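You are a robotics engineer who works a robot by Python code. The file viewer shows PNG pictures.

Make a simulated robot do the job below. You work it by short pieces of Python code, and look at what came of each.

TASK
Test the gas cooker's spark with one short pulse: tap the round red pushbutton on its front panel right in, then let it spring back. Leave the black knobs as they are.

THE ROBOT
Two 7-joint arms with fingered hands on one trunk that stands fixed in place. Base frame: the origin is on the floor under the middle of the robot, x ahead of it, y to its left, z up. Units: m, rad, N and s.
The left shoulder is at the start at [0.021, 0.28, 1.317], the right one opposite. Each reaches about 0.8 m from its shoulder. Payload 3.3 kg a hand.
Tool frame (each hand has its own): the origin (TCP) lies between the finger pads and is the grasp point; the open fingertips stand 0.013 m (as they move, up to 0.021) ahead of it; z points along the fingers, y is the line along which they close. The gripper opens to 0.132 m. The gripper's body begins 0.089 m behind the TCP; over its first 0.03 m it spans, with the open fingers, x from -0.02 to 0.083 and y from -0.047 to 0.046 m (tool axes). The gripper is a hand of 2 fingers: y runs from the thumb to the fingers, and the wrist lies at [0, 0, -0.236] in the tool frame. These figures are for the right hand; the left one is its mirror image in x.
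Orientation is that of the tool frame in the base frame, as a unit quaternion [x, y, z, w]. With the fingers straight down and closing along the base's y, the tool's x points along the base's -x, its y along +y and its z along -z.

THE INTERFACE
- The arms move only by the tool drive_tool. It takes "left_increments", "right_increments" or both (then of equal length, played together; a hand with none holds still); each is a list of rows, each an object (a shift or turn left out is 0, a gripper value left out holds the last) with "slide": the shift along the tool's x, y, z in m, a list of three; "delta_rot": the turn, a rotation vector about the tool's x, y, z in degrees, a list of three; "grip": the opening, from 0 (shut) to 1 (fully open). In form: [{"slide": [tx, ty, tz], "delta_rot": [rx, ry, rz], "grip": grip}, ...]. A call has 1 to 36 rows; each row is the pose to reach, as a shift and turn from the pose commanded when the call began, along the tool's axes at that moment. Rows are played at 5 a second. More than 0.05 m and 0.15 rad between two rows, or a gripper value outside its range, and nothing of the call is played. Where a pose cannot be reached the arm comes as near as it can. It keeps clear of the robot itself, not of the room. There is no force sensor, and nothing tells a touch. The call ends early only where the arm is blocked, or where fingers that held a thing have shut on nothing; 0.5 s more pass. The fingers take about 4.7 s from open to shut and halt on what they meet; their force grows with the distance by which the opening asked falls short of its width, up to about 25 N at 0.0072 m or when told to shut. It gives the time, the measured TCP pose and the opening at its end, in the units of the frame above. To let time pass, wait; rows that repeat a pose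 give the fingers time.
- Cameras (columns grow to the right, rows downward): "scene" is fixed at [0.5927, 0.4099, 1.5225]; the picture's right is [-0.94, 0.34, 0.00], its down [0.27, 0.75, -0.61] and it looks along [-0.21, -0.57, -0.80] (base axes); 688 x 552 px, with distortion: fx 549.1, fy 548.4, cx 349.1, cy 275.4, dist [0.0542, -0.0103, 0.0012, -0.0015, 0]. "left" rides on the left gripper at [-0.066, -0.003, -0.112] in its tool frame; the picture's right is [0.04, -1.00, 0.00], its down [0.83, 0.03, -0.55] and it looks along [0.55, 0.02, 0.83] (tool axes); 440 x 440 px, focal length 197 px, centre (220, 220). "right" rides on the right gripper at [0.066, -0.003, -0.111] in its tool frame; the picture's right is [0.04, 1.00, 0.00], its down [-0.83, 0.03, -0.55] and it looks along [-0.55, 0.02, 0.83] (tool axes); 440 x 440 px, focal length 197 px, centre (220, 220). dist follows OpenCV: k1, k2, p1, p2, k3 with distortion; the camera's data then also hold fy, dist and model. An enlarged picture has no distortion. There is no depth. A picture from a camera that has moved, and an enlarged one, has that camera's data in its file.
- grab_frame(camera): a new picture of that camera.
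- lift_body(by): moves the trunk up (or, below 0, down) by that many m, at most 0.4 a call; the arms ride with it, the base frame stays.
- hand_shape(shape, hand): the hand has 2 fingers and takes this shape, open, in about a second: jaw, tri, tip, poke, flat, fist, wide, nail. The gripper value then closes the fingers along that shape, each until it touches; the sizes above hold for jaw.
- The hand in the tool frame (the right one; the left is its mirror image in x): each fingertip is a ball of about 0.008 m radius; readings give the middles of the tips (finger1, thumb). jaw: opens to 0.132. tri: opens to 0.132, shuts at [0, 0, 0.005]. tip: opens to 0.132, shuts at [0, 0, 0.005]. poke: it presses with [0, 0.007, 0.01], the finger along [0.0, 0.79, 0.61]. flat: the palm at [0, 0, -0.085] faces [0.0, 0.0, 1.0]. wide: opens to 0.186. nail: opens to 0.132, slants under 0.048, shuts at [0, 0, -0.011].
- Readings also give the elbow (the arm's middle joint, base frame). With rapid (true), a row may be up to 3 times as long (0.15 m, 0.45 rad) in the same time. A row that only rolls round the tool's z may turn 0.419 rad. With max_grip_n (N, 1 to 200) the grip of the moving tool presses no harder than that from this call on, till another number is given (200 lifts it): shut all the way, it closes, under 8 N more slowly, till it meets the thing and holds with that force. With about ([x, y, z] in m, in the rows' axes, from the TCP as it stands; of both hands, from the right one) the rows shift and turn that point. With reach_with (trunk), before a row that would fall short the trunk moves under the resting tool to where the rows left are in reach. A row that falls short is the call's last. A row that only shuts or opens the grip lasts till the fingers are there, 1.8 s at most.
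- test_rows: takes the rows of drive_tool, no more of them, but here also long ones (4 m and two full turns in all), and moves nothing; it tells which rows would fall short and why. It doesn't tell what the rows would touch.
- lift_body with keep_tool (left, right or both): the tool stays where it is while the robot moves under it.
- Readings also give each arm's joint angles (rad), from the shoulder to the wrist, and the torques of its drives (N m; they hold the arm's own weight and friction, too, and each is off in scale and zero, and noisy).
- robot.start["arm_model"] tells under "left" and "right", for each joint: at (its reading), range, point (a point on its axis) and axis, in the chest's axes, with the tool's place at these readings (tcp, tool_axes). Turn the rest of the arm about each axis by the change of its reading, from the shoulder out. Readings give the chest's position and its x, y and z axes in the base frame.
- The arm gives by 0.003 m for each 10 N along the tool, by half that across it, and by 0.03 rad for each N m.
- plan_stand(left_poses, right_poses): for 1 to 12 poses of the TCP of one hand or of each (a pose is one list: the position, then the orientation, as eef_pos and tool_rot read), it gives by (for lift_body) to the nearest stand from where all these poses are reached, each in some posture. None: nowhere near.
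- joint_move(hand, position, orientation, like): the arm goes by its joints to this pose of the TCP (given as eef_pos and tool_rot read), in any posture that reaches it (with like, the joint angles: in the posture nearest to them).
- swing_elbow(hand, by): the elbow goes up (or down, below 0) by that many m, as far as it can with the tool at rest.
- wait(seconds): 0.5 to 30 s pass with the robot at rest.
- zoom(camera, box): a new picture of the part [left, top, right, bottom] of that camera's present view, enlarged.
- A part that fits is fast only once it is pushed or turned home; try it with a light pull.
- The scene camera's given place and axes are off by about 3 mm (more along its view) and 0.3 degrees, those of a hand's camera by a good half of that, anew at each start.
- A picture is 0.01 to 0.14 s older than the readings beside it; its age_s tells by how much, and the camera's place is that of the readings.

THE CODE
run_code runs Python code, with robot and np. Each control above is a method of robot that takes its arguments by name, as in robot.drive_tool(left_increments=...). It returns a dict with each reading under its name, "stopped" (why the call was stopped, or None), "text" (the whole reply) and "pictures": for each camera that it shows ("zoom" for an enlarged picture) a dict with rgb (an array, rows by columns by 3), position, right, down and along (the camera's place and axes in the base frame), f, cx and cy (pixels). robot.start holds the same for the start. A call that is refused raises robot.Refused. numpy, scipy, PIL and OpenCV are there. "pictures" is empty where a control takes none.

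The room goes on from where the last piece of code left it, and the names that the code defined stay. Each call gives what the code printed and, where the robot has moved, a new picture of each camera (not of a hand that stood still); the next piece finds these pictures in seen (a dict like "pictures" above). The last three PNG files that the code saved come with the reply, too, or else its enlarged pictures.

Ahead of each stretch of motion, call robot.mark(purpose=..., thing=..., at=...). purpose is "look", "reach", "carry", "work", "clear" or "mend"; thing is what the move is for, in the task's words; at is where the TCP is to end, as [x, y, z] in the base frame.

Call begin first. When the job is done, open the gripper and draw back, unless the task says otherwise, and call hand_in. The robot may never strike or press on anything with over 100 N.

Request:
begin()

```text
The code runs in /workdir/runs/start0.
clock: 0.0
left_eef_pos: [0.4524, 0.2791, 0.9306]
left_tool_rot: [0.0, 1.0, 0.002, -0.001]
left_width: 0.1319
left_shape: jaw
left_fingertips: [[-0.0002, 0.0738, 0.0053], [-0.0006, -0.0749, 0.0052]]
left_joint angles: [0.541, 0.017, -0.04, 1.47, 0.086, -2.004, 1.518]
left_joint torques: [12.04, -0.52, 0.23, 4.5, -0.04, -0.06, -0.03]
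left_elbow: [0.1943, 0.2823, 1.0846]
right_eef_pos: [0.3014, -0.441, 0.9565]
right_tool_rot: [0.0, 1.0, 0.001, -0.001]
right_width: 0.1319
right_shape: jaw
right_fingertips: [[0.0002, 0.0741, 0.0046], [-0.0004, -0.0736, 0.0054]]
right_joint angles: [1.318, 1.26, -1.471, 1.939, -1.459, -0.127, 0.667]
right_joint torques: [7.46, 1.73, 4.69, -0.51, 0.19, -0.04, 0.11]
right_elbow: [0.1336, -0.5486, 1.2896]
trunk travel left (down, up): [-0.598, 0.163]
chest position: [0.0066, -0.0017, 1.3153]
chest axes: [[1.0, 0.0, -0.0084], [0.0, 1.0, 0.0013], [0.0084, -0.0013, 1.0]]
at 0 s; pictures: scene, right, left
```

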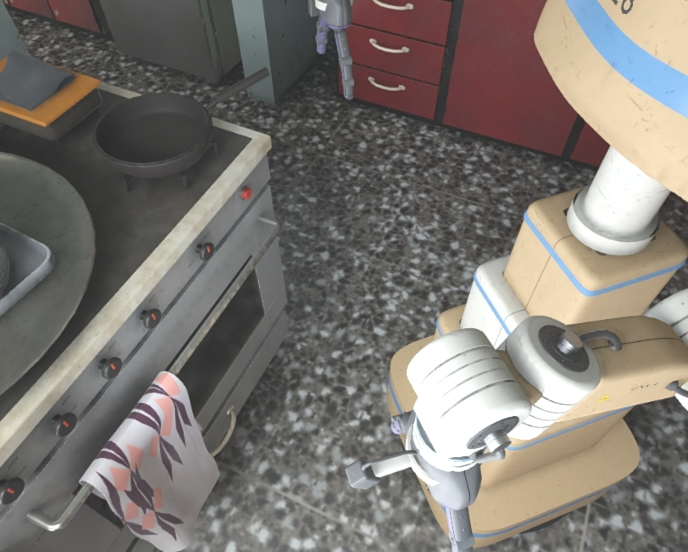

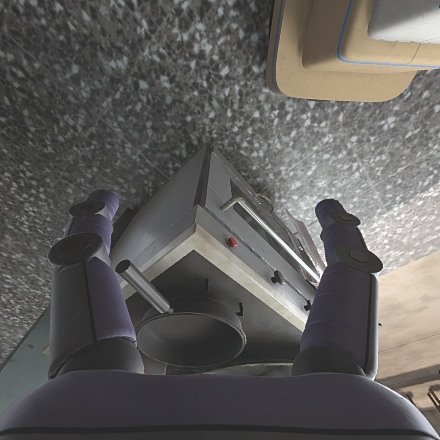

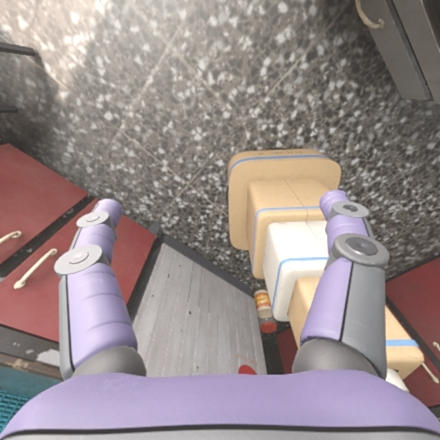

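```python
print(robot.start.keys())
for k,v in robot.start['pictures'].items():
    print(k,{a:b for a,b in v.items() if a!='rgb'})
print(robot.start['arm_model'])
z1=robot.zoom(camera='scene',box=[196,143,296,243])
z2=robot.zoom(camera='right',box=[195,205,270,280])
for z in (z1,z2):
    print(z['text'])
    print({a:(b if a!='rgb' else b.shape) for a,b in z['pictures']['zoom'].items()})
```

```text
dict_keys(['stopped', 'text', 'clock', 'left_eef_pos', 'left_tool_rot', 'left_width', 'left_shape', 'left_fingertips', 'left_joint angles', 'left_joint torques', 'left_elbow', 'right_eef_pos', 'right_tool_rot', 'right_width', 'right_shape', 'right_fingertips', 'right_joint angles', 'right_joint torques', 'right_elbow', 'trunk travel left (down, up)', 'chest position', 'chest axes', 'pictures', 'arm_model'])
scene {'position': array([0.5927, 0.4099, 1.5225]), 'right': array([-0.9392,  0.3434,  0.    ]), 'down': array([ 0.273 ,  0.7466, -0.6066]), 'along': array([-0.2083, -0.5698, -0.795 ]), 'f': 549.1, 'cx': 349.1, 'cy': 275.4, 'fy': 548.4, 'dist': array([ 0.0542, -0.0103,  0.0012, -0.0015,  0.    ]), 'model': 'radial', 'age_s': 0.079}
right {'position': array([ 0.237 , -0.4428,  1.0676]), 'right': array([-4.040e-02,  9.992e-01,  6.000e-04]), 'down': array([0.8333, 0.0334, 0.5519]), 'along': array([ 0.5514,  0.0227, -0.8339]), 'f': 197.2, 'cx': 220.0, 'cy': 220.0, 'age_s': 0.036}
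left {'position': array([0.5188, 0.2764, 1.0405]), 'right': array([-0.0409, -0.9992, -0.0015]), 'down': array([-0.8323,  0.0332,  0.5532]), 'along': array([-0.5527,  0.0239, -0.833 ]), 'f': 197.2, 'cx': 220.0, 'cy': 220.0, 'age_s': 0.036}
{'left': {'at': [0.54123, 0.01745, -0.03979, 1.46904, 0.085, -2.00346, 1.51913], 'range': [[-1.15192, 2.96706], [-0.40143, 2.56563], [-2.56563, 2.56563], [0.03491, 2.51327], [-1.46608, 1.46608], [-2.00713, 2.00713], [-3.00197, 3.00197]], 'point': [[0.0157, 0.2159, 0.0007], [0.0157, 0.282, 0.0006], [0.061, 0.2834, -0.0742], [0.1908, 0.2856, -0.2338], [0.3817, 0.2788, -0.1748], [0.4456, 0.2822, -0.1444], [0.4462, 0.2821, -0.1994]], 'axis': [[0.0, -1.0, 0.0013], [0.8554, 0.0007, 0.518], [-0.518, -0.0163, 0.8553], [-0.0251, -0.9991, -0.0342], [-0.4284, -0.0202, 0.9034], [0.0517, -0.9987, 0.0022], [-0.0107, 0.0017, 0.9999]], 'slides': [False, False, False, False, False, False, False], 'tcp': [0.4481, 0.2818, -0.3807], 'tool_axes': [[-0.9999, -0.0001, -0.0107], [-0.0001, 1.0, -0.0017], [0.0107, -0.0017, -0.9999]]}, 'right': {'at': [1.31772, 1.26065, -1.47166, 1.93871, -1.45979, -0.12723, 0.66724], 'range': [[-1.15192, 2.96706], [-0.40143, 2.56563], [-2.56563, 2.56563], [0.03491, 2.51327], [-1.46608, 1.46608], [-2.00713, 2.00713], [-3.00197, 3.00197]], 'point': [[0.0157, -0.2124, 0.0012], [0.0157, -0.2784, 0.0013], [0.0416, -0.3616, -0.0052], [0.1285, -0.5472, -0.0242], [0.299, -0.4453, -0.0479], [0.2942, -0.4384, -0.1182], [0.2948, -0.4385, -0.1732]], 'axis': [[0.0, -1.0, 0.0013], [-0.2472, -0.0013, -0.969], [0.2958, -0.9524, -0.0742], [0.1546, -0.0289, 0.9876], [0.6151, -0.7794, -0.1191], [0.7855, 0.6188, 0.0073], [0.0107, -0.0017, -0.9999]], 'slides': [False, False, False, False, False, False, False], 'tcp': [0.2968, -0.4388, -0.3545], 'tool_axes':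 [[-0.9999, 0.0, -0.0107], [0.0, 1.0, -0.0017], [0.0107, -0.0017, -0.9999]]}}
5.49 times; it has an f, cx and cy of its own
{'position': array([0.5927, 0.4099, 1.5225]), 'right': array([-0.9392,  0.3434,  0.    ]), 'down': array([ 0.273 ,  0.7466, -0.6066]), 'along': array([-0.2083, -0.5698, -0.795 ]), 'f': 3012.8, 'cx': 906.6, 'cy': 725.0, 'age_s': 0.079, 'rgb': (548, 688, 3)}
5.87 times; it has an f, cx and cy of its own
{'position': array([ 0.237 , -0.4428,  1.0676]), 'right': array([-4.040e-02,  9.992e-01,  6.000e-04]), 'down': array([0.8333, 0.0334, 0.5519]), 'along': array([ 0.5514,  0.0227, -0.8339]), 'f': 1156.7, 'cx': 146.7, 'cy': 88.0, 'age_s': 0.036, 'rgb': (440, 440, 3)}
at 0 s; pictures: 002_zoom.png, 003_zoom.png
```

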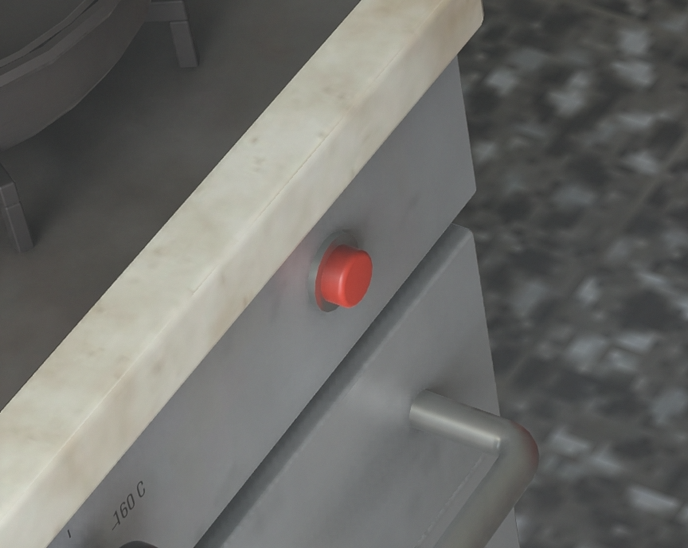

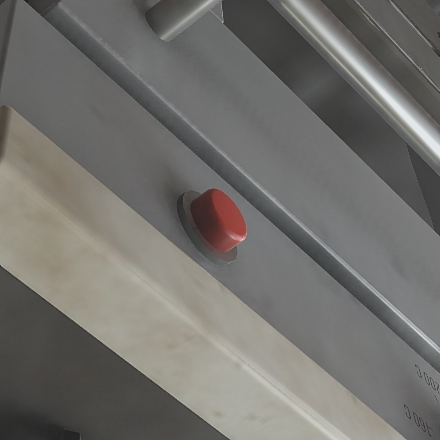

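```python
import cv2
from PIL import Image
from scipy.spatial.transform import Rotation as Rot
def ray(p,u,v):
    if 'dist' in p:
        K=np.array([[p['f'],0,p['cx']],[0,p['fy'],p['cy']],[0,0,1]])
        x,y=cv2.undistortPoints(np.array([[[u,v]]],float),K,p['dist'])[0,0]
    else:
        x=(u-p['cx'])/p['f'];y=(v-p['cy'])/p['f']
    d=p['right']*x+p['down']*y+p['along']
    return np.array(p['position']),d/np.linalg.norm(d)
def tri(*rs):
    A=np.zeros((3,3));b=np.zeros(3)
    for o,d in rs:
        M=np.eye(3)-np.outer(d,d);A+=M;b+=M@o
    X=np.linalg.solve(A,b)
    return X,[np.linalg.norm(np.cross(X-o,d)) for o,d in rs]
def proj(p,X):
    d=np.array(X)-p['position']
    c=np.array([d@p['right'],d@p['down'],d@p['along']])
    if 'dist' in p:
        K=np.array([[p['f'],0,p['cx']],[0,p['fy'],p['cy']],[0,0,1]])
        return cv2.projectPoints(c[None],np.zeros(3),np.zeros(3),K,p['dist'])[0][0,0]
    return np.array([p['cx']+p['f']*c[0]/c[2],p['cy']+p['f']*c[1]/c[2]])
def onz(r,z):
    o,d=r;return o+d*(z-o[2])/d[2]
Z1=z1['pictures']['zoom'];Z2=z2['pictures']['zoom']
S=robot.start['pictures']['scene'];R0=robot.start['pictures']['right']
B,e=tri(ray(Z1,356,278),ray(Z2,229,214));print(B,e)
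print('knob1',tri(ray(S,208,250),ray(R0,279,276)))
print('handle foot',tri(ray(Z1,420,409),ray(Z2,158,26)))
for (p,pts) in ((Z1,[(476,190),(192,547)]),(Z2,[(35,0),(439,349)])):
    a,b=[onz(ray(p,*q),B[2]-0.035) for q in pts]
    d=(b-a)/np.linalg.norm(b-a);print(a,b,d,np.degrees(np.arctan2(d[1],d[0])))
for q in [(247,193),(208,250),(153,318),(112,368),(67,425),(12,491)]:
    print(onz(ray(S,*q),B[2]))
Image.fromarray(Z1['rgb'][215:335,285:405]).resize((840,840),Image.BICUBIC).save('a.png')
Image.fromarray(Z2['rgb'][165:285,155:275]).resize((840,840),Image.BICUBIC).save('b.png')
z3=robot.zoom(camera='scene',box=[80,0,400,260])
Image.fromarray(z3['pictures']['zoom']['rgb']).save('c.png')
```

```text
[ 0.50565522 -0.4040813   0.74700841] [np.float64(0.0034577254922478324), np.float64(0.00345772549224819)]
knob1 (array([ 0.60972383, -0.28678187,  0.74641741]), [np.float64(0.0036718579178563198), np.float64(0.0036718579178564104)])
handle foot (array([ 0.48792721, -0.42974616,  0.64604217]), [np.float64(0.0037742285874852468), np.float64(0.0037742285874852654)])
[ 0.44818711 -0.47627163  0.71200841] [ 0.5909254  -0.33247684  0.71200841] [0.70449473 0.70970922 0.        ] 45.211261685187566
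[ 0.4366897  -0.47378694  0.71200841] [ 0.60262015 -0.30104004  0.71200841] [0.69273478 0.72119243 0.        ] 46.153017833640455
[ 0.5098607  -0.41094356  0.74700841]
[ 0.61222302 -0.28991089  0.74700841]
[ 0.72648972 -0.17423797  0.74700841]
[ 0.79814816 -0.10231542  0.74700841]
[ 0.86646046 -0.03015971  0.74700841]
[0.93753341 0.04021044 0.74700841]
at 0 s; pictures: a.png, b.png, c.png
```

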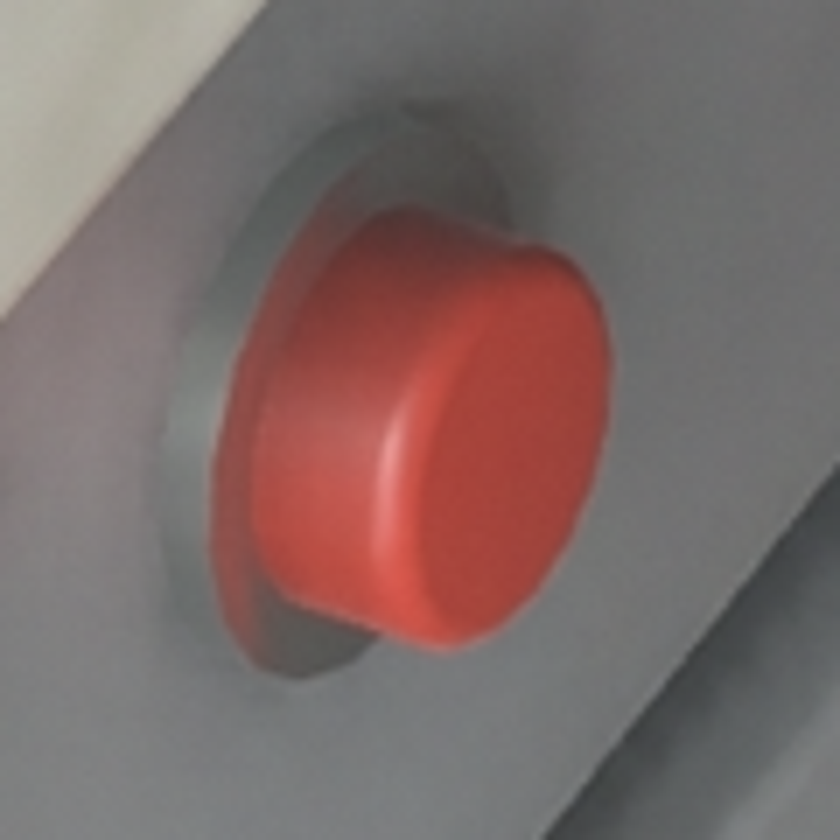

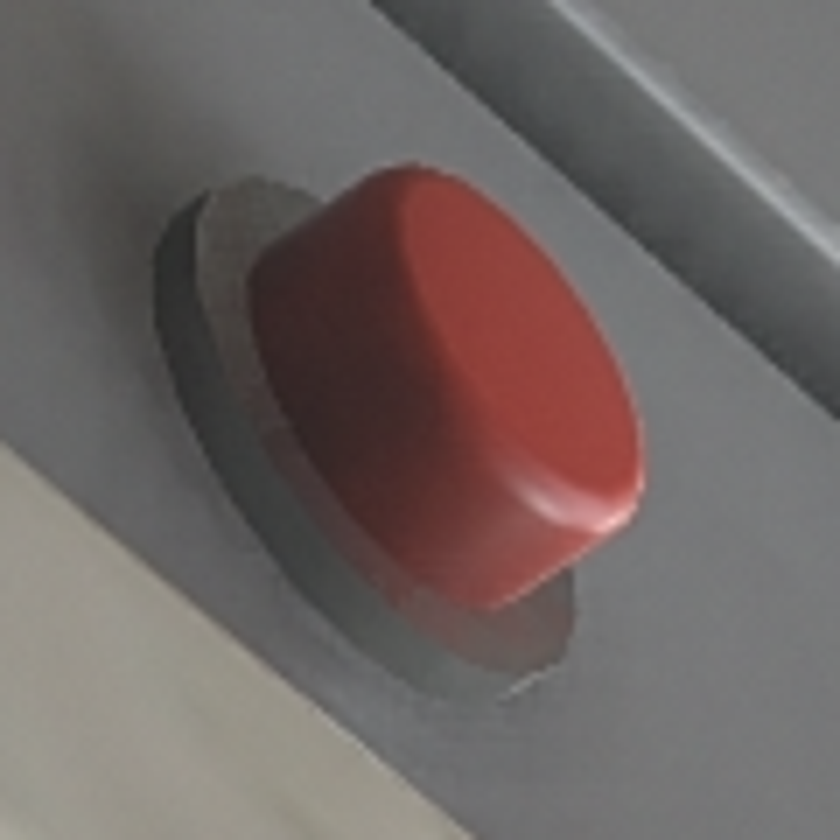

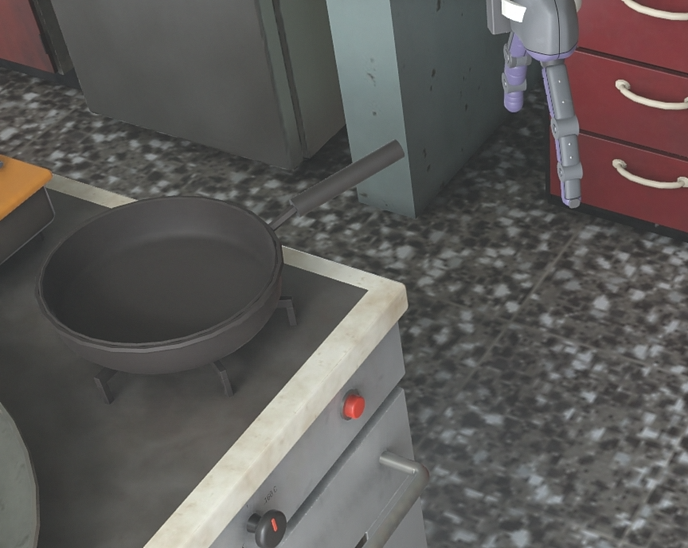

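```python
Z3=z3['pictures']['zoom']
print('pan handle end',tri(ray(Z3,399,149),ray(R0,123,267)))
print('top corner',tri(ray(Z3,404,284),ray(R0,195,226)))
print('handle corner',tri(ray(Z1,520,445),ray(R0,238,199)))
ang=np.radians(45.5);tdir=np.array([np.cos(ang),np.sin(ang),0]);n=np.array([np.sin(ang),-np.cos(ang),0]);up=np.array([0,0,1.])
def orient(pitch,roll=0,yaw=0):
    nn=Rot.from_rotvec(up*np.radians(yaw)).apply(n)
    p=np.radians(pitch);z=nn*np.cos(p)-up*np.sin(p)
    x=-(up*np.cos(p)+nn*np.sin(p));y=np.cross(z,x)
    return Rot.from_matrix(np.c_[x,y,z])*Rot.from_rotvec([0,0,np.radians(roll)])
st=robot.start
def rows_to(p0,R0_,poses):
    return [{'slide':R0_.inv().apply(p-p0).tolist(),'delta_rot':np.degrees((R0_.inv()*R).as_rotvec()).tolist()} for p,R in poses]
P0=np.array(st['right_eef_pos']);Q0=Rot.from_quat(st['right_tool_rot'])
for pitch in (0,20,35,45):
  for roll in (0,90,-90,180):
    Rr=orient(pitch,roll)
    ps=[list(B-n*d)+list(Rr.as_quat()) for d in (0.08,0.0)]
    try:
        r=robot.plan_stand(right_poses=[[float(a) for a in p] for p in ps]);t=r['text']
    except robot.Refused as ex: t=str(ex)
    try:
        t2=robot.test_rows(right_increments=rows_to(P0,Q0,[(B-n*0.08,Rr),(B,Rr)]))['text']
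    except robot.Refused as ex: t2=str(ex)
    print(pitch,roll,round(np.degrees((Q0.inv()*Rr).magnitude())),t,'|',t2)
```

```text
pan handle end (array([ 0.41045446, -0.54714546,  0.91097699]), [np.float64(0.0015573553502821193), np.float64(0.001557355350282064)])
top corner (array([ 0.4297218 , -0.48034415,  0.80877629]), [np.float64(0.008158752490284329), np.float64(0.008158752490284275)])
handle corner (array([ 0.45582795, -0.39325118,  0.65033448]), [np.float64(0.004410684473221289), np.float64(0.004410684473221202)])
0 0 98 by: -0.2 | right hand would fall short: row 1, 2 (row 1: the arm is stretched; short by 0.032 m and 0.192 rad; the last pose is in reach with the trunk moved by -0.15 m; with reach_with the robot looks for a place from which the rows are in reach)
right fingertips at the last pose, as now bent (base frame): [[0.561, -0.355, 0.748], [0.457, -0.46, 0.748]]
0 90 148 by: -0.3 | right hand would fall short: row 1, 2 (row 1: the arm is stretched; short by 0.032 m and 0.297 rad; the last pose is in reach with the trunk moved by -0.15 m; with reach_with the robot looks for a place from which the rows are in reach)
right fingertips at the last pose, as now bent (base frame): [[0.509, -0.407, 0.822], [0.51, -0.407, 0.674]]
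0 -90 99 by: -0.3 | right hand would fall short: row 1, 2 (row 1: the arm would meet the robot's body; short by 0.062 m and 0.384 rad; the last pose is in reach with the trunk moved by -0.15 m; with reach_with the robot looks for a place from which the rows are in reach)
right fingertips at the last pose, as now bent (base frame): [[0.51, -0.407, 0.674], [0.509, -0.407, 0.822]]
0 180 149 by: -0.3 | right hand would fall short: row 1, 2 (row 1: joint 3, 5 at its end (1 is at the shoulder); short by 0.13 m and 1.239 rad; the last pose is in reach with the trunk moved by -0.15 m; with reach_with the robot looks for a place from which the rows are in reach)
right fingertips at the last pose, as now bent (base frame): [[0.457, -0.46, 0.748], [0.561, -0.355, 0.748]]
20 0 82 by: -0.2 | right hand would fall short: row 2 (row 2: the arm is stretched; short by 0.081 m and 0.0 rad; the last pose is in reach with the trunk moved by -0.1 m; with reach_with the robot looks for a place from which the rows are in reach)
right fingertips at the last pose, as now bent (base frame): [[0.561, -0.354, 0.747], [0.457, -0.46, 0.747]]
20 90 143 by: -0.2 | right hand would fall short: row 2 (row 2: the arm is stretched; short by 0.072 m and 0.0 rad; the last pose is in reach with the trunk moved by -0.1 m; with reach_with the robot looks for a place from which the rows are in reach)
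right fingertips at the last pose, as now bent (base frame): [[0.527, -0.425, 0.816], [0.491, -0.389, 0.677]]
20 -90 82 by: -0.2 | right hand would fall short: row 1, 2 (row 1: the arm is stretched; short by 0.007 m and 0.035 rad; the last pose is in reach with the trunk moved by -0.1 m; with reach_with the robot looks for a place from which the rows are in reach)
right fingertips at the last pose, as now bent (base frame): [[0.491, -0.389, 0.677], [0.527, -0.425, 0.816]]
20 180 144 by: -0.2 | right hand would fall short: row 1, 2 (row 1: the arm would meet the robot's body; short by 0.047 m and 0.436 rad; the last pose is in reach with the trunk moved by -0.1 m; with reach_with the robot looks for a place from which the rows are in reach)
right fingertips at the last pose, as now bent (base frame): [[0.457, -0.46, 0.747], [0.561, -0.354, 0.747]]
35 0 70 by: -0.2 | every row is in reach
right fingertips at the last pose, as now bent (base frame): [[0.561, -0.354, 0.746], [0.457, -0.459, 0.746]]
35 90 140 by: -0.2 | every row is in reach
right fingertips at the last pose, as now bent (base frame): [[0.539, -0.436, 0.806], [0.479, -0.377, 0.685]]
35 -90 70 by: -0.2 | every row is in reach
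right fingertips at the last pose, as now bent (base frame): [[0.479, -0.377, 0.685], [0.539, -0.436, 0.806]]
35 180 141 by: -0.4 | every row is in reach
right fingertips at the last pose, as now bent (base frame): [[0.457, -0.459, 0.746], [0.561, -0.354, 0.746]]
45 0 63 by: -0.2 | every row is in reach
right fingertips at the last pose, as now bent (base frame): [[0.56, -0.354, 0.745], [0.456, -0.459, 0.745]]
45 90 138 by: -0.2 | every row is in reach
right fingertips at the last pose, as now bent (base frame): [[0.546, -0.443, 0.797], [0.471, -0.37, 0.692]]
45 -90 63 by: -0.2 | every row is in reach
right fingertips at the last pose, as now bent (base frame): [[0.471, -0.37, 0.692], [0.546, -0.443, 0.797]]
45 180 139 by: -0.2 | every row is in reach
right fingertips at the last pose, as now bent (base frame): [[0.456, -0.459, 0.745], [0.56, -0.354, 0.745]]
at 0 s; pictures: scene
```

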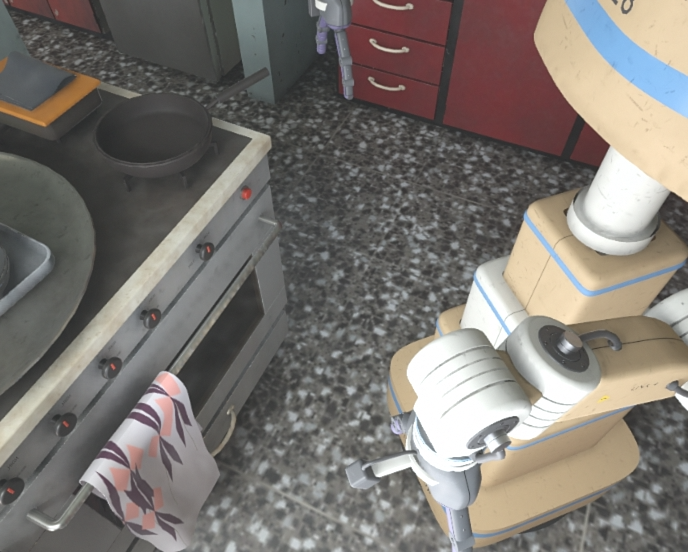

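```python
robot.mark(purpose='reach',thing='round red pushbutton',at=[float(a) for a in B-n*0.05])
r=robot.hand_shape(shape='poke',hand='right');print(r['text'])
z=robot.zoom(camera='scene',box=[270,0,410,112])
```

```text
clock: 1.6
left_eef_pos: [0.4522, 0.2794, 0.9305]
left_tool_rot: [0.0, 1.0, 0.002, -0.001]
left_width: 0.1319
left_shape: jaw
left_fingertips: [[-0.0002, 0.0738, 0.0053], [-0.0006, -0.0749, 0.0052]]
left_joint angles: [0.541, 0.017, -0.04, 1.47, 0.086, -2.004, 1.518]
left_joint torques: [12.01, -0.71, 0.22, 4.52, -0.04, -0.06, -0.03]
left_elbow: [0.1943, 0.2823, 1.0846]
right_eef_pos: [0.3013, -0.4411, 0.9562]
right_tool_rot: [0.0, 1.0, 0.001, -0.001]
right_width: 0.0003
right_shape: poke
right_fingertips: [[0.0002, 0.0112, -0.0295], [0.0003, 0.001, 0.0026]]
right_joint angles: [1.316, 1.26, -1.471, 1.937, -1.459, -0.126, 0.665]
right_joint torques: [7.55, 1.91, 4.71, -0.47, 0.16, -0.06, 0.12]
right_elbow: [0.1336, -0.5486, 1.2896]
trunk travel left (down, up): [-0.598, 0.163]
chest position: [0.0065, -0.0017, 1.3153]
chest axes: [[1.0, 0.0, -0.0084], [0.0, 1.0, 0.0013], [0.0084, -0.0013, 1.0]]
at 2 s; pictures: scene, right, 039_zoom.png
```

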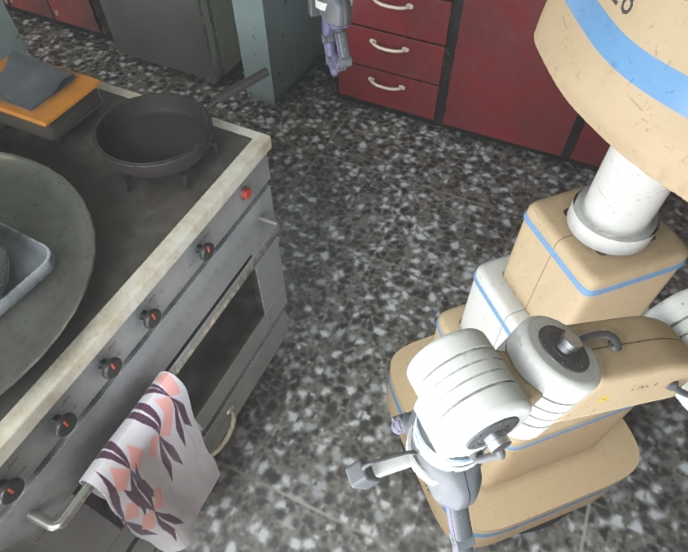

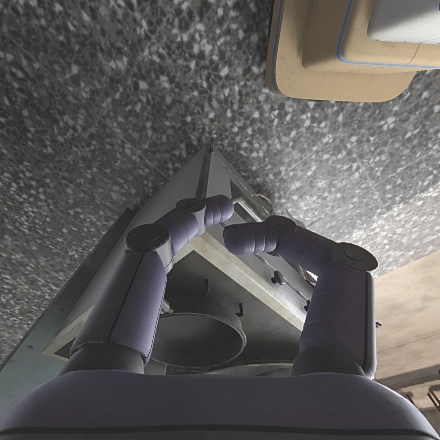

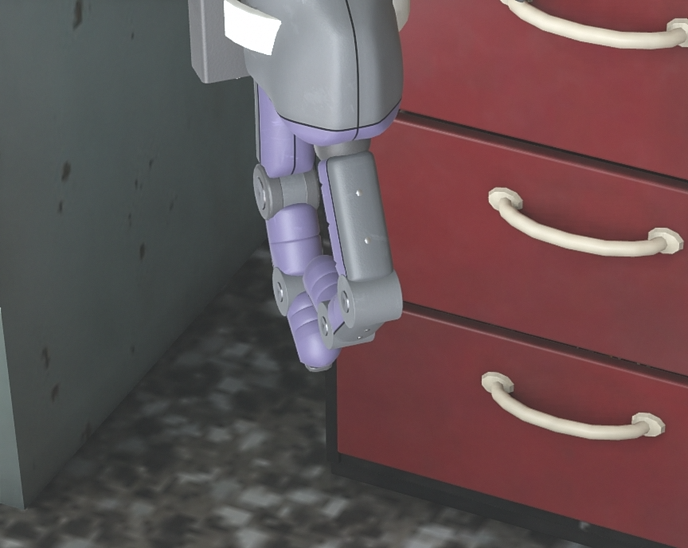

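```python
zs=z['pictures']['zoom']
zz=robot.zoom(camera='right',box=[160,150,320,310])['pictures']['zoom']
P=np.array(r['right_eef_pos']);Q=Rot.from_quat(r['right_tool_rot'])
im=zz['rgb'].copy();im=cv2.resize(np.clip(im*1.8,0,255).astype(np.uint8),None,fx=2,fy=2,interpolation=cv2.INTER_CUBIC)
for y in np.arange(-0.04,0.061,0.01):
    for zc in np.arange(-0.05,0.021,0.01):
        u=proj(zz,P+Q.apply([0,y,zc]))*2
        cv2.circle(im,tuple(int(a) for a in u),2,(255,255,0) if abs(y)>1e-6 and abs(zc)>1e-6 else (0,255,0),-1)
for t in r['right_fingertips']:
    u=proj(zz,P+Q.apply(t))*2;cv2.circle(im,tuple(int(a) for a in u),4,(255,0,0),-1)
    print(proj(zs,P+Q.apply(t)))
Image.fromarray(im).save('a.png')
```

```text
[347.01843232 279.72831576]
[339.25803431 345.65188425]
at 2 s; pictures: a.png
```

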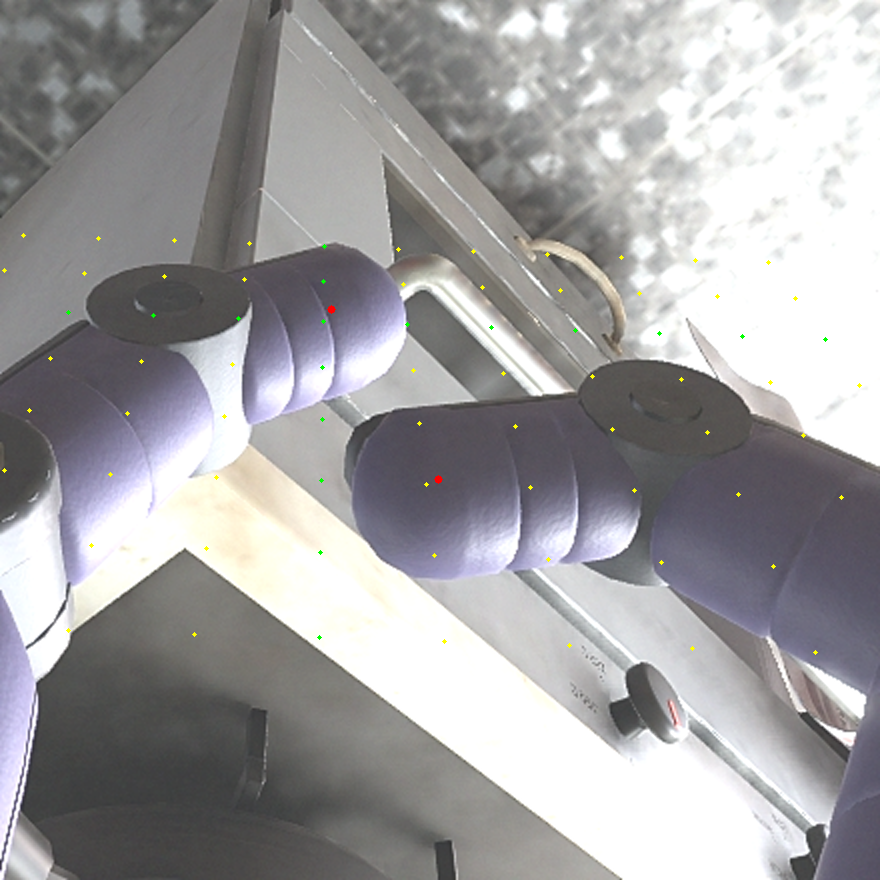

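```python
print('cabinet foot',onz(ray(S,345,98),0),'pillar',onz(ray(S,275,102),0))
Rp=orient(20,0,-8)
tipc=np.array([0.0003,0.001,0.0026])
pre=B-Rp.apply([0,0.008,0.07])
print(pre,robot.plan_stand(right_poses=[[float(a) for a in list(p)+list(Rp.as_quat())] for p in (pre,B)])['text'])
robot.mark(purpose='reach',thing='round red pushbutton',at=[float(a) for a in pre])
r=robot.lift_body(by=-0.18);print(r['text'])
def cur(r): return np.array(r['right_eef_pos']),Rot.from_quat(r['right_tool_rot'])
P,Q=cur(r)
def path(P,Q,P1,Q1,N):
    rv=(Q.inv()*Q1).as_rotvec();out=[]
    for i in range(1,N+1):
        s=i/N;s=s*s*(3-2*s)
        out.append((P+(P1-P)*s,Q*Rot.from_rotvec(rv*s)))
    return out
ps=path(P,Q,pre,Rp,17)
print((Q.inv()*Rp).magnitude())
print(robot.test_rows(right_increments=rows_to(P,Q,ps+[(B-n*0.03,Rp),(B+n*0.003,Rp)]))['text'])
```

```text
cabinet foot [-0.14209014 -1.65376107  0.        ] pillar [ 0.16859146 -1.7334367   0.        ]
[ 0.45926499 -0.35676581  0.77094982] by: -0.2
clock: 4.4
left_eef_pos: [0.452, 0.2798, 0.7472]
left_tool_rot: [0.0, 1.0, 0.002, -0.001]
left_width: 0.1319
left_shape: jaw
left_fingertips: [[-0.0002, 0.0738, 0.0053], [-0.0006, -0.0749, 0.0052]]
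left_joint angles: [0.548, -0.017, 0.042, 1.513, -0.082, -2.016, 1.618]
left_joint torques: [11.35, -0.24, -0.23, 4.32, 0.04, 0.01, -0.03]
left_elbow: [0.1952, 0.2749, 0.8962]
right_eef_pos: [0.3022, -0.4407, 0.7766]
right_tool_rot: [0.0, 1.0, 0.001, -0.001]
right_width: 0.0003
right_shape: poke
right_fingertips: [[0.0, 0.0111, -0.0331], [0.0004, 0.0006, 0.0047]]
right_joint angles: [1.353, 1.285, -1.468, 1.976, -1.459, -0.127, 0.681]
right_joint torques: [6.83, 1.47, 4.4, -0.79, 0.28, -0.1, 0.08]
right_elbow: [0.136, -0.5516, 1.1116]
trunk travel left (down, up): [-0.418, 0.343]
chest position: [0.013, -0.0019, 1.1363]
chest axes: [[0.9989, 0.0001, -0.0478], [0.0, 1.0, 0.0013], [0.0478, -0.0013, 0.9989]]
1.4934824288681865
right hand would fall short: row 11, 12, 13, 14, 15, 16, 17, 18, 19 (row 11: joint 3, 5 at its end (1 is at the shoulder); short by 0.007 m and 0.07 rad; another posture of the arm reaches the last pose; with reach_with the robot looks for a place from which the rows are in reach)
right fingertips at the last pose, as now bent (base frame): [[0.497, -0.374, 0.76], [0.51, -0.41, 0.747]]
at 4 s; pictures: scene, right, left
```

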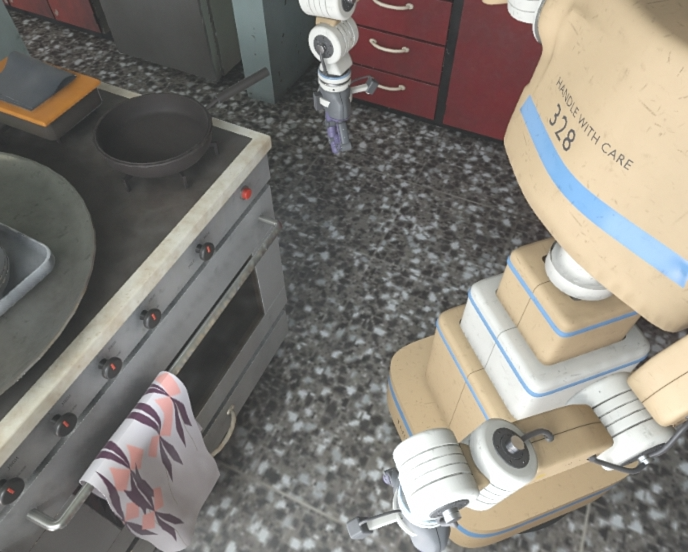

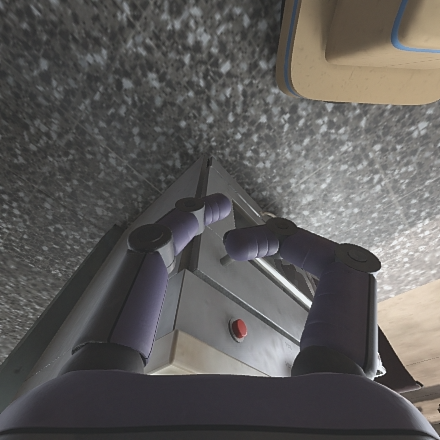

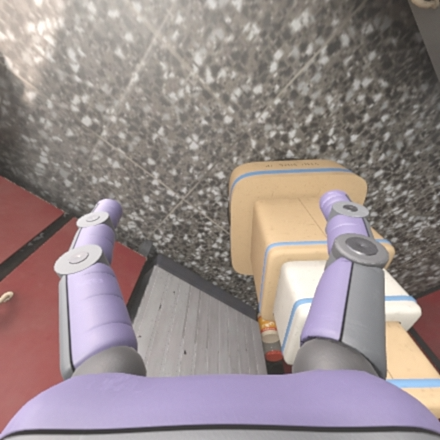

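```python
Z4=robot.zoom(camera='right',box=[201,291,276,366])['pictures']['zoom']
R1=seen['right']
for pitch in (20,30,40):
  for yaw in (-8,0,10,20):
    for roll in (0,-30,-60,-90):
        Rr=orient(pitch,roll,yaw)
        pr=B-Rr.apply([0,0.008,0.07])
        ps=path(P,Q,pr,Rr,17)
        t=robot.test_rows(right_increments=rows_to(P,Q,ps+[(B-n*0.03,Rr),(B+n*0.003,Rr)]))['text']
        print(pitch,yaw,roll,round(np.degrees((Q.inv()*Rr).magnitude())),np.round(Rr.inv().apply(n),2),t.split('\n')[0][:170])
```

```text
20 -8 0 86 [-0.34  0.14  0.93] right hand would fall short: row 11, 12, 13, 14, 15, 16, 17, 18, 19 (row 11: joint 3, 5 at its end (1 is at the shoulder); short by 0.007 m and 0.07 rad; another posture 
20 -8 -30 73 [-0.36 -0.05  0.93] right hand would fall short: row 12, 13, 14, 15, 16, 17, 18, 19 (row 12: joint 3, 5 at its end (1 is at the shoulder); short by 0.012 m and 0.105 rad; another posture of 
20 -8 -60 71 [-0.29 -0.22  0.93] right hand would fall short: row 12, 13, 14, 15, 16, 17, 18, 19 (row 12: joint 3, 5 at its end (1 is at the shoulder); short by 0.01 m and 0.087 rad; another posture of t
20 -8 -90 78 [-0.14 -0.34  0.93] right hand would fall short: row 12, 13, 14, 15, 16, 17, 18, 19 (row 12: joint 3, 5 at its end (1 is at the shoulder); short by 0.009 m and 0.087 rad; another posture of 
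20 0 0 82 [-0.34 -0.    0.94] right hand would fall short: row 11, 12, 13, 14, 15, 16, 17, 18, 19 (row 11: joint 3, 5 at its end (1 is at the shoulder); short by 0.006 m and 0.07 rad; another posture 
20 0 -30 71 [-0.3  -0.17  0.94] right hand would fall short: row 11, 12, 13, 14, 15, 16, 17, 18, 19 (row 11: joint 3, 5 at its end (1 is at the shoulder); short by 0.006 m and 0.052 rad; another posture
20 0 -60 72 [-0.17 -0.3   0.94] right hand would fall short: row 12, 13, 14, 15, 16, 17, 18, 19 (row 12: joint 3, 5 at its end (1 is at the shoulder); short by 0.014 m and 0.122 rad; another posture of 
20 0 -90 82 [ 0.   -0.34  0.94] right hand would fall short: row 12, 13, 14, 15, 16, 17, 18, 19 (row 12: joint 3, 5 at its end (1 is at the shoulder); short by 0.012 m and 0.122 rad; another posture of 
20 10 0 77 [-0.34 -0.17  0.93] right hand would fall short: row 12, 13, 14, 15, 16, 17, 18 (row 12: joint 3, 5 at its end (1 is at the shoulder); short by 0.013 m and 0.122 rad; another posture of the 
20 10 -30 70 [-0.2  -0.32  0.93] right hand would fall short: row 11, 12, 13, 14, 15, 16, 17, 18, 19 (row 11: joint 3, 5 at its end (1 is at the shoulder); short by 0.005 m and 0.052 rad; another posture
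20 10 -60 74 [-0.02 -0.38  0.93] right hand would fall short: row 11, 12, 13, 14, 15, 16, 17, 18, 19 (row 11: joint 3, 5 at its end (1 is at the shoulder); short by 0.006 m and 0.052 rad; another posture
20 10 -90 87 [ 0.17 -0.34  0.93] right hand would fall short: row 11, 12, 13, 14, 15, 16, 17, 18, 19 (row 11: joint 3, 5 at its end (1 is at the shoulder); short by 0.005 m and 0.07 rad; another posture 
20 20 0 74 [-0.32 -0.34  0.88] right hand would fall short: row 11 (row 11: the arm can't take that pose from this posture; short by 0.004 m and 0.035 rad; another posture of the arm reaches the last p
20 20 -30 70 [-0.11 -0.46  0.88] right hand would fall short: row 19 (row 19: joint 3 at its end (1 is at the shoulder); short by 0.01 m and 0.0 rad; another posture of the arm reaches the last pose; wit
20 20 -60 78 [ 0.14 -0.45  0.88] right hand would fall short: row 11, 12, 13, 14, 15, 16, 17, 18, 19 (row 11: joint 3, 5 at its end (1 is at the shoulder); short by 0.004 m and 0.052 rad; another posture
20 20 -90 93 [ 0.34 -0.32  0.88] right hand would fall short: row 11, 12, 13, 14, 15, 16, 17, 18, 19 (row 11: joint 3, 5 at its end (1 is at the shoulder); short by 0.01 m and 0.122 rad; another posture 
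30 -8 0 78 [-0.5   0.14  0.86] right hand would fall short: row 14, 15, 16, 17 (row 14: joint 3, 5 at its end (1 is at the shoulder); short by 0.004 m and 0.052 rad; another posture of the arm reaches 
30 -8 -30 64 [-0.5  -0.13  0.86] right hand would fall short: row 14, 15, 16, 17 (row 14: joint 3, 5 at its end (1 is at the shoulder); short by 0.003 m and 0.035 rad; another posture of the arm reaches 
30 -8 -60 61 [-0.37 -0.36  0.86] right hand would fall short: row 15, 16, 17 (row 15: joint 3, 5 at its end (1 is at the shoulder); short by 0.006 m and 0.052 rad; another posture of the arm reaches the 
30 -8 -90 70 [-0.14 -0.5   0.86] right hand would fall short: row 15, 16, 17 (row 15: joint 3, 5 at its end (1 is at the shoulder); short by 0.007 m and 0.052 rad; another posture of the arm reaches the 
30 0 0 74 [-0.5  -0.    0.87] right hand would fall short: row 14, 15, 16, 17 (row 14: joint 3, 5 at its end (1 is at the shoulder); short by 0.009 m and 0.087 rad; another posture of the arm reaches 
30 0 -30 62 [-0.43 -0.25  0.87] right hand would fall short: row 14, 15, 16, 17 (row 14: joint 3, 5 at its end (1 is at the shoulder); short by 0.008 m and 0.052 rad; another posture of the arm reaches 
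30 0 -60 62 [-0.25 -0.43  0.87] right hand would fall short: row 14, 15, 16, 17 (row 14: joint 3, 5 at its end (1 is at the shoulder); short by 0.007 m and 0.052 rad; another posture of the arm reaches 
30 0 -90 74 [ 0.   -0.5   0.87] right hand would fall short: row 14, 15, 16, 17 (row 14: joint 3, 5 at its end (1 is at the shoulder); short by 0.004 m and 0.052 rad; another posture of the arm reaches 
30 10 0 69 [-0.49 -0.17  0.85] right hand would fall short: row 14, 15, 16, 17 (row 14: joint 3, 5 at its end (1 is at the shoulder); short by 0.009 m and 0.07 rad; another posture of the arm reaches t
30 10 -30 60 [-0.34 -0.4   0.85] right hand would fall short: row 14, 15, 16, 17 (row 14: joint 3, 5 at its end (1 is at the shoulder); short by 0.009 m and 0.07 rad; another posture of the arm reaches t
30 10 -60 65 [-0.1  -0.51  0.85] right hand would fall short: row 14, 15, 16, 17, 18 (row 14: joint 3, 5 at its end (1 is at the shoulder); short by 0.009 m and 0.07 rad; another posture of the arm reach
30 10 -90 80 [ 0.17 -0.49  0.85] right hand would fall short: row 14, 15, 16, 17, 18 (row 14: joint 3, 5 at its end (1 is at the shoulder); short by 0.009 m and 0.087 rad; another posture of the arm reac
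30 20 0 65 [-0.47 -0.34  0.81] every row is in reach
30 20 -30 60 [-0.24 -0.53  0.81] every row is in reach
30 20 -60 69 [ 0.06 -0.58  0.81] right hand would fall short: row 15, 16, 17 (row 15: joint 3, 5 at its end (1 is at the shoulder); short by 0.007 m and 0.07 rad; another posture of the arm reaches the l
30 20 -90 87 [ 0.34 -0.47  0.81] right hand would fall short: row 14, 15, 16, 17 (row 14: joint 3, 5 at its end (1 is at the shoulder); short by 0.008 m and 0.087 rad; another posture of the arm reaches 
40 -8 0 71 [-0.64  0.14  0.76] every row is in reach
40 -8 -30 55 [-0.62 -0.2   0.76] every row is in reach
40 -8 -60 51 [-0.44 -0.48  0.76] every row is in reach
40 -8 -90 62 [-0.14 -0.64  0.76] every row is in reach
40 0 0 66 [-0.64 -0.    0.77] every row is in reach
40 0 -30 52 [-0.56 -0.32  0.77] every row is in reach
40 0 -60 52 [-0.32 -0.56  0.77] every row is in reach
40 0 -90 67 [-0.   -0.64  0.77] every row is in reach
40 10 0 60 [-0.63 -0.17  0.75] every row is in reach
40 10 -30 50 [-0.46 -0.47  0.75] every row is in reach
40 10 -60 56 [-0.17 -0.64  0.75] every row is in reach
40 10 -90 73 [ 0.17 -0.63  0.75] every row is in reach
40 20 0 55 [-0.6  -0.34  0.72] every row is in reach
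40 20 -30 50 [-0.35 -0.6   0.72] every row is in reach
40 20 -60 61 [-0.01 -0.69  0.72] every row is in reach
40 20 -90 81 [ 0.34 -0.6   0.72] every row is in reach
at 4 s; pictures: scene, 046_zoom.png
```

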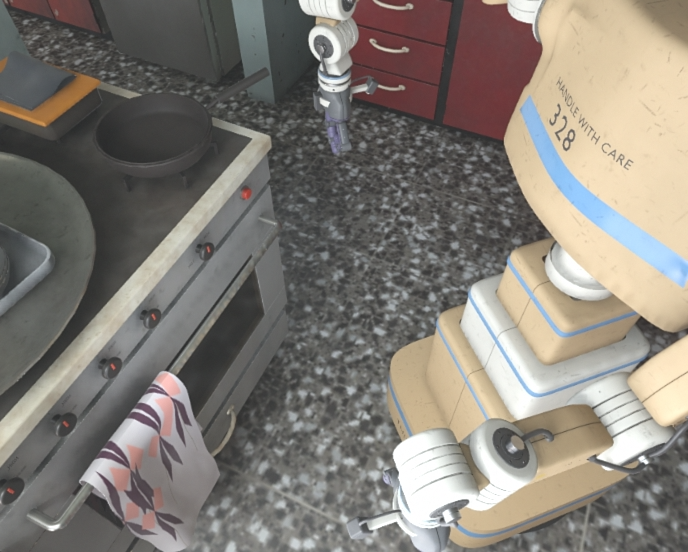

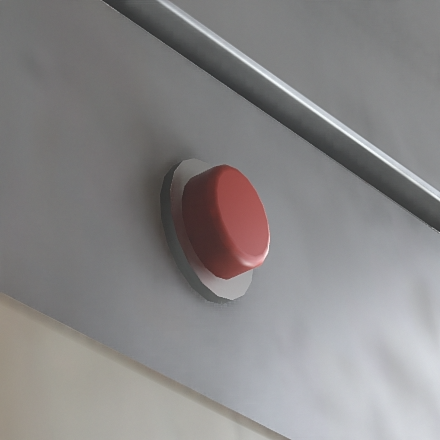

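```python
B2,e=tri(ray(Z2,229.3,214),ray(Z4,243,215));print(B2,e)
print(tri(ray(Z2,229.3,214),ray(Z4,243,215),ray(Z1,357.5,279)))
# panel direction from lower panel edge in Z4
a,b=[onz(ray(Z4,*q),0.712) for q in [(103,0),(439,230)]];d=b-a;print(a,b,np.degrees(np.arctan2(d[1],d[0])))
for pitch in (32,35,38):
  for yaw,roll in ((-8,0),(-5,15),(0,20),(5,30),(15,45)):
        Rr=orient(pitch,roll,yaw)
        pr=B2-Rr.apply([-0.005,0.008,0.065])
        ps=path(P,Q,pr,Rr,17)
        t=robot.test_rows(right_increments=rows_to(P,Q,ps+[(B2-n*0.03,Rr),(B2+n*0.003,Rr),(B2-n*0.03,Rr),(B2-n*0.1+up*0.04,Rr)]))['text']
        print(pitch,yaw,roll,round(np.degrees((Q.inv()*Rr).magnitude())),np.round(Rr.inv().apply(n),2),t.split('\n')[0][:170])
```

```text
[ 0.4986722  -0.40253742  0.75084107] [np.float64(0.0002725761245099069), np.float64(0.0002725761245098035)]
(array([ 0.50520936, -0.40269934,  0.74747992]), [np.float64(0.002916179245146121), np.float64(0.001442196261841467), np.float64(0.003635599439806554)])
[ 0.47567772 -0.43489521  0.712     ] [ 0.57771397 -0.33263986  0.712     ] 45.06144823362782
32 -8 0 77 [-0.52  0.14  0.84] right hand would fall short: row 15, 16, 17, 21 (row 15: joint 3, 5 at its end (1 is at the shoulder); short by 0.006 m and 0.07 rad; the last pose is in reach with the t
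32 -5 15 85 [-0.49  0.22  0.84] right hand would fall short: row 14, 15, 16, 17, 21 (row 14: joint 3, 5, 7 at its end (1 is at the shoulder); short by 0.003 m and 0.035 rad; the last pose is in reach wi
32 0 20 85 [-0.5   0.18  0.85] right hand would fall short: row 14, 15, 16, 17, 21 (row 14: joint 3, 5, 7 at its end (1 is at the shoulder); short by 0.009 m and 0.087 rad; another posture of the arm r
32 5 30 88 [-0.5   0.19  0.84] right hand would fall short: row 13, 14, 15, 16, 17, 18, 20, 21 (row 13: joint 5, 7 at its end (1 is at the shoulder); short by 0.004 m and 0.035 rad; another posture of 
32 15 45 92 [-0.54  0.18  0.82] every row is in reach
35 -8 0 75 [-0.57  0.14  0.81] right hand would fall short: row 21 (row 21: joint 3, 5 at its end (1 is at the shoulder); short by 0.041 m and 0.017 rad; the last pose is in reach with the trunk moved 
35 -5 15 83 [-0.53  0.23  0.82] right hand would fall short: row 16, 17, 21 (row 16: joint 3, 5, 7 at its end (1 is at the shoulder); short by 0.003 m and 0.052 rad; another posture of the arm reaches t
35 0 20 83 [-0.54  0.2   0.82] right hand would fall short: row 15, 16, 17, 21 (row 15: joint 5, 7 at its end (1 is at the shoulder); short by 0.006 m and 0.07 rad; another posture of the arm reaches t
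35 5 30 87 [-0.54  0.21  0.82] right hand would fall short: row 14, 15, 16, 17, 21 (row 14: joint 5, 7 at its end (1 is at the shoulder); short by 0.004 m and 0.052 rad; another posture of the arm reac
35 15 45 90 [-0.57  0.21  0.79] every row is in reach
38 -8 0 73 [-0.61  0.14  0.78] every row is in reach
38 -5 15 81 [-0.57  0.24  0.79] right hand would fall short: row 21 (row 21: joint 5, 7 at its end (1 is at the shoulder); short by 0.04 m and 0.0 rad; another posture of the arm reaches the last pose; 
38 0 20 81 [-0.58  0.21  0.79] right hand would fall short: row 21 (row 21: joint 5, 7 at its end (1 is at the shoulder); short by 0.049 m and 0.0 rad; another posture of the arm reaches the last pose;
38 5 30 85 [-0.57  0.23  0.79] right hand would fall short: row 15, 16, 17, 21 (row 15: joint 5, 7 at its end (1 is at the shoulder); short by 0.005 m and 0.052 rad; another posture of the arm reaches 
38 15 45 89 [-0.6   0.24  0.76] right hand would fall short: row 16, 17, 21 (row 16: joint 5, 7 at its end (1 is at the shoulder); short by 0.003 m and 0.035 rad; another posture of the arm reaches the
at 4 s; pictures: scene
```

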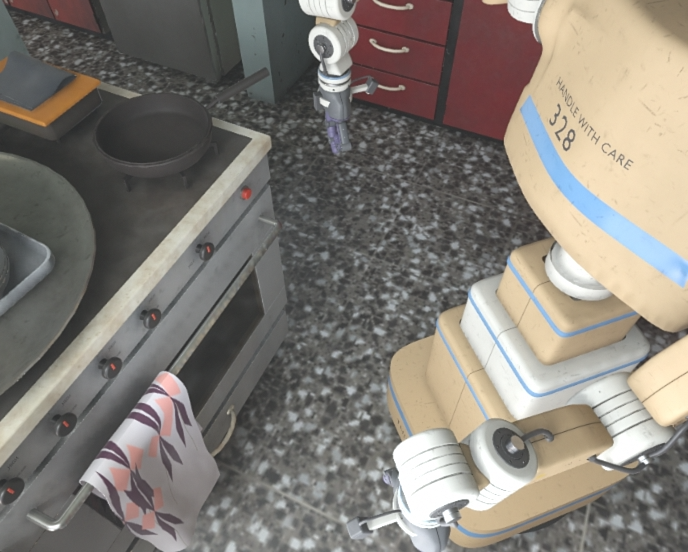

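```python
Rp=orient(38,0,-8)
pre=B2-Rp.apply([-0.007,0.008,0.065])
ps=path(P,Q,pre,Rp,15)
rows=rows_to(P,Q,ps)
t=robot.test_rows(right_increments=rows)['text'];print(pre,t)
if t.startswith('every'):
    robot.mark(purpose='reach',thing='round red pushbutton',at=[float(a) for a in pre])
    r=robot.drive_tool(right_increments=rows);print(r['text'])
    R2=robot.grab_frame(camera='right')['pictures']['right']
    u=proj(R2,B2);print(u)
    Z5=robot.zoom(camera='right',box=[int(u[0]-37),int(u[1]-37),int(u[0]+38),int(u[1]+38)])['pictures']['zoom']
    Z6=robot.zoom(camera='scene',box=[215,140,335,236])['pictures']['zoom']
```

```text
[ 0.45852065 -0.36335233  0.78534299] every row is in reach
right fingertips at the last pose, as now bent (base frame): [[0.45, -0.336, 0.807], [0.46, -0.366, 0.783]]
clock: 8.4
left_eef_pos: [0.4516, 0.2814, 0.7465]
left_tool_rot: [0.0, 1.0, 0.001, -0.001]
left_width: 0.1319
left_shape: jaw
left_fingertips: [[-0.0002, 0.0738, 0.0053], [-0.0006, -0.0749, 0.0052]]
left_joint angles: [0.546, -0.017, 0.038, 1.515, -0.082, -2.014, 1.62]
left_joint torques: [11.69, -0.89, -0.07, 4.51, -0.08, -0.06, -0.03]
left_elbow: [0.1913, 0.2745, 0.8971]
right_eef_pos: [0.4571, -0.3639, 0.7866]
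right_tool_rot: [0.396, 0.806, -0.195, 0.394]
right_width: 0.0003
right_shape: poke
right_fingertips: [[0.0, 0.0111, -0.0331], [0.0004, 0.0006, 0.0047]]
right_joint angles: [1.709, 0.068, -2.498, 1.738, -1.473, -0.508, 2.761]
right_joint torques: [12.26, 0.16, 1.97, -1.42, -0.87, -0.33, 0.16]
right_elbow: [0.3207, -0.28, 1.1408]
right joints allow a turn about the tool's z of: [0.175, -5.76]
trunk travel left (down, up): [-0.418, 0.343]
chest position: [0.0142, 0.0001, 1.1372]
chest axes: [[0.9988, 0.0, -0.0486], [0.0, 1.0, -0.0001], [0.0486, 0.0001, 0.9988]]
[228.82332108 181.2373138 ]
at 8 s; pictures: scene, right, 115_zoom.png, 116_zoom.png
```

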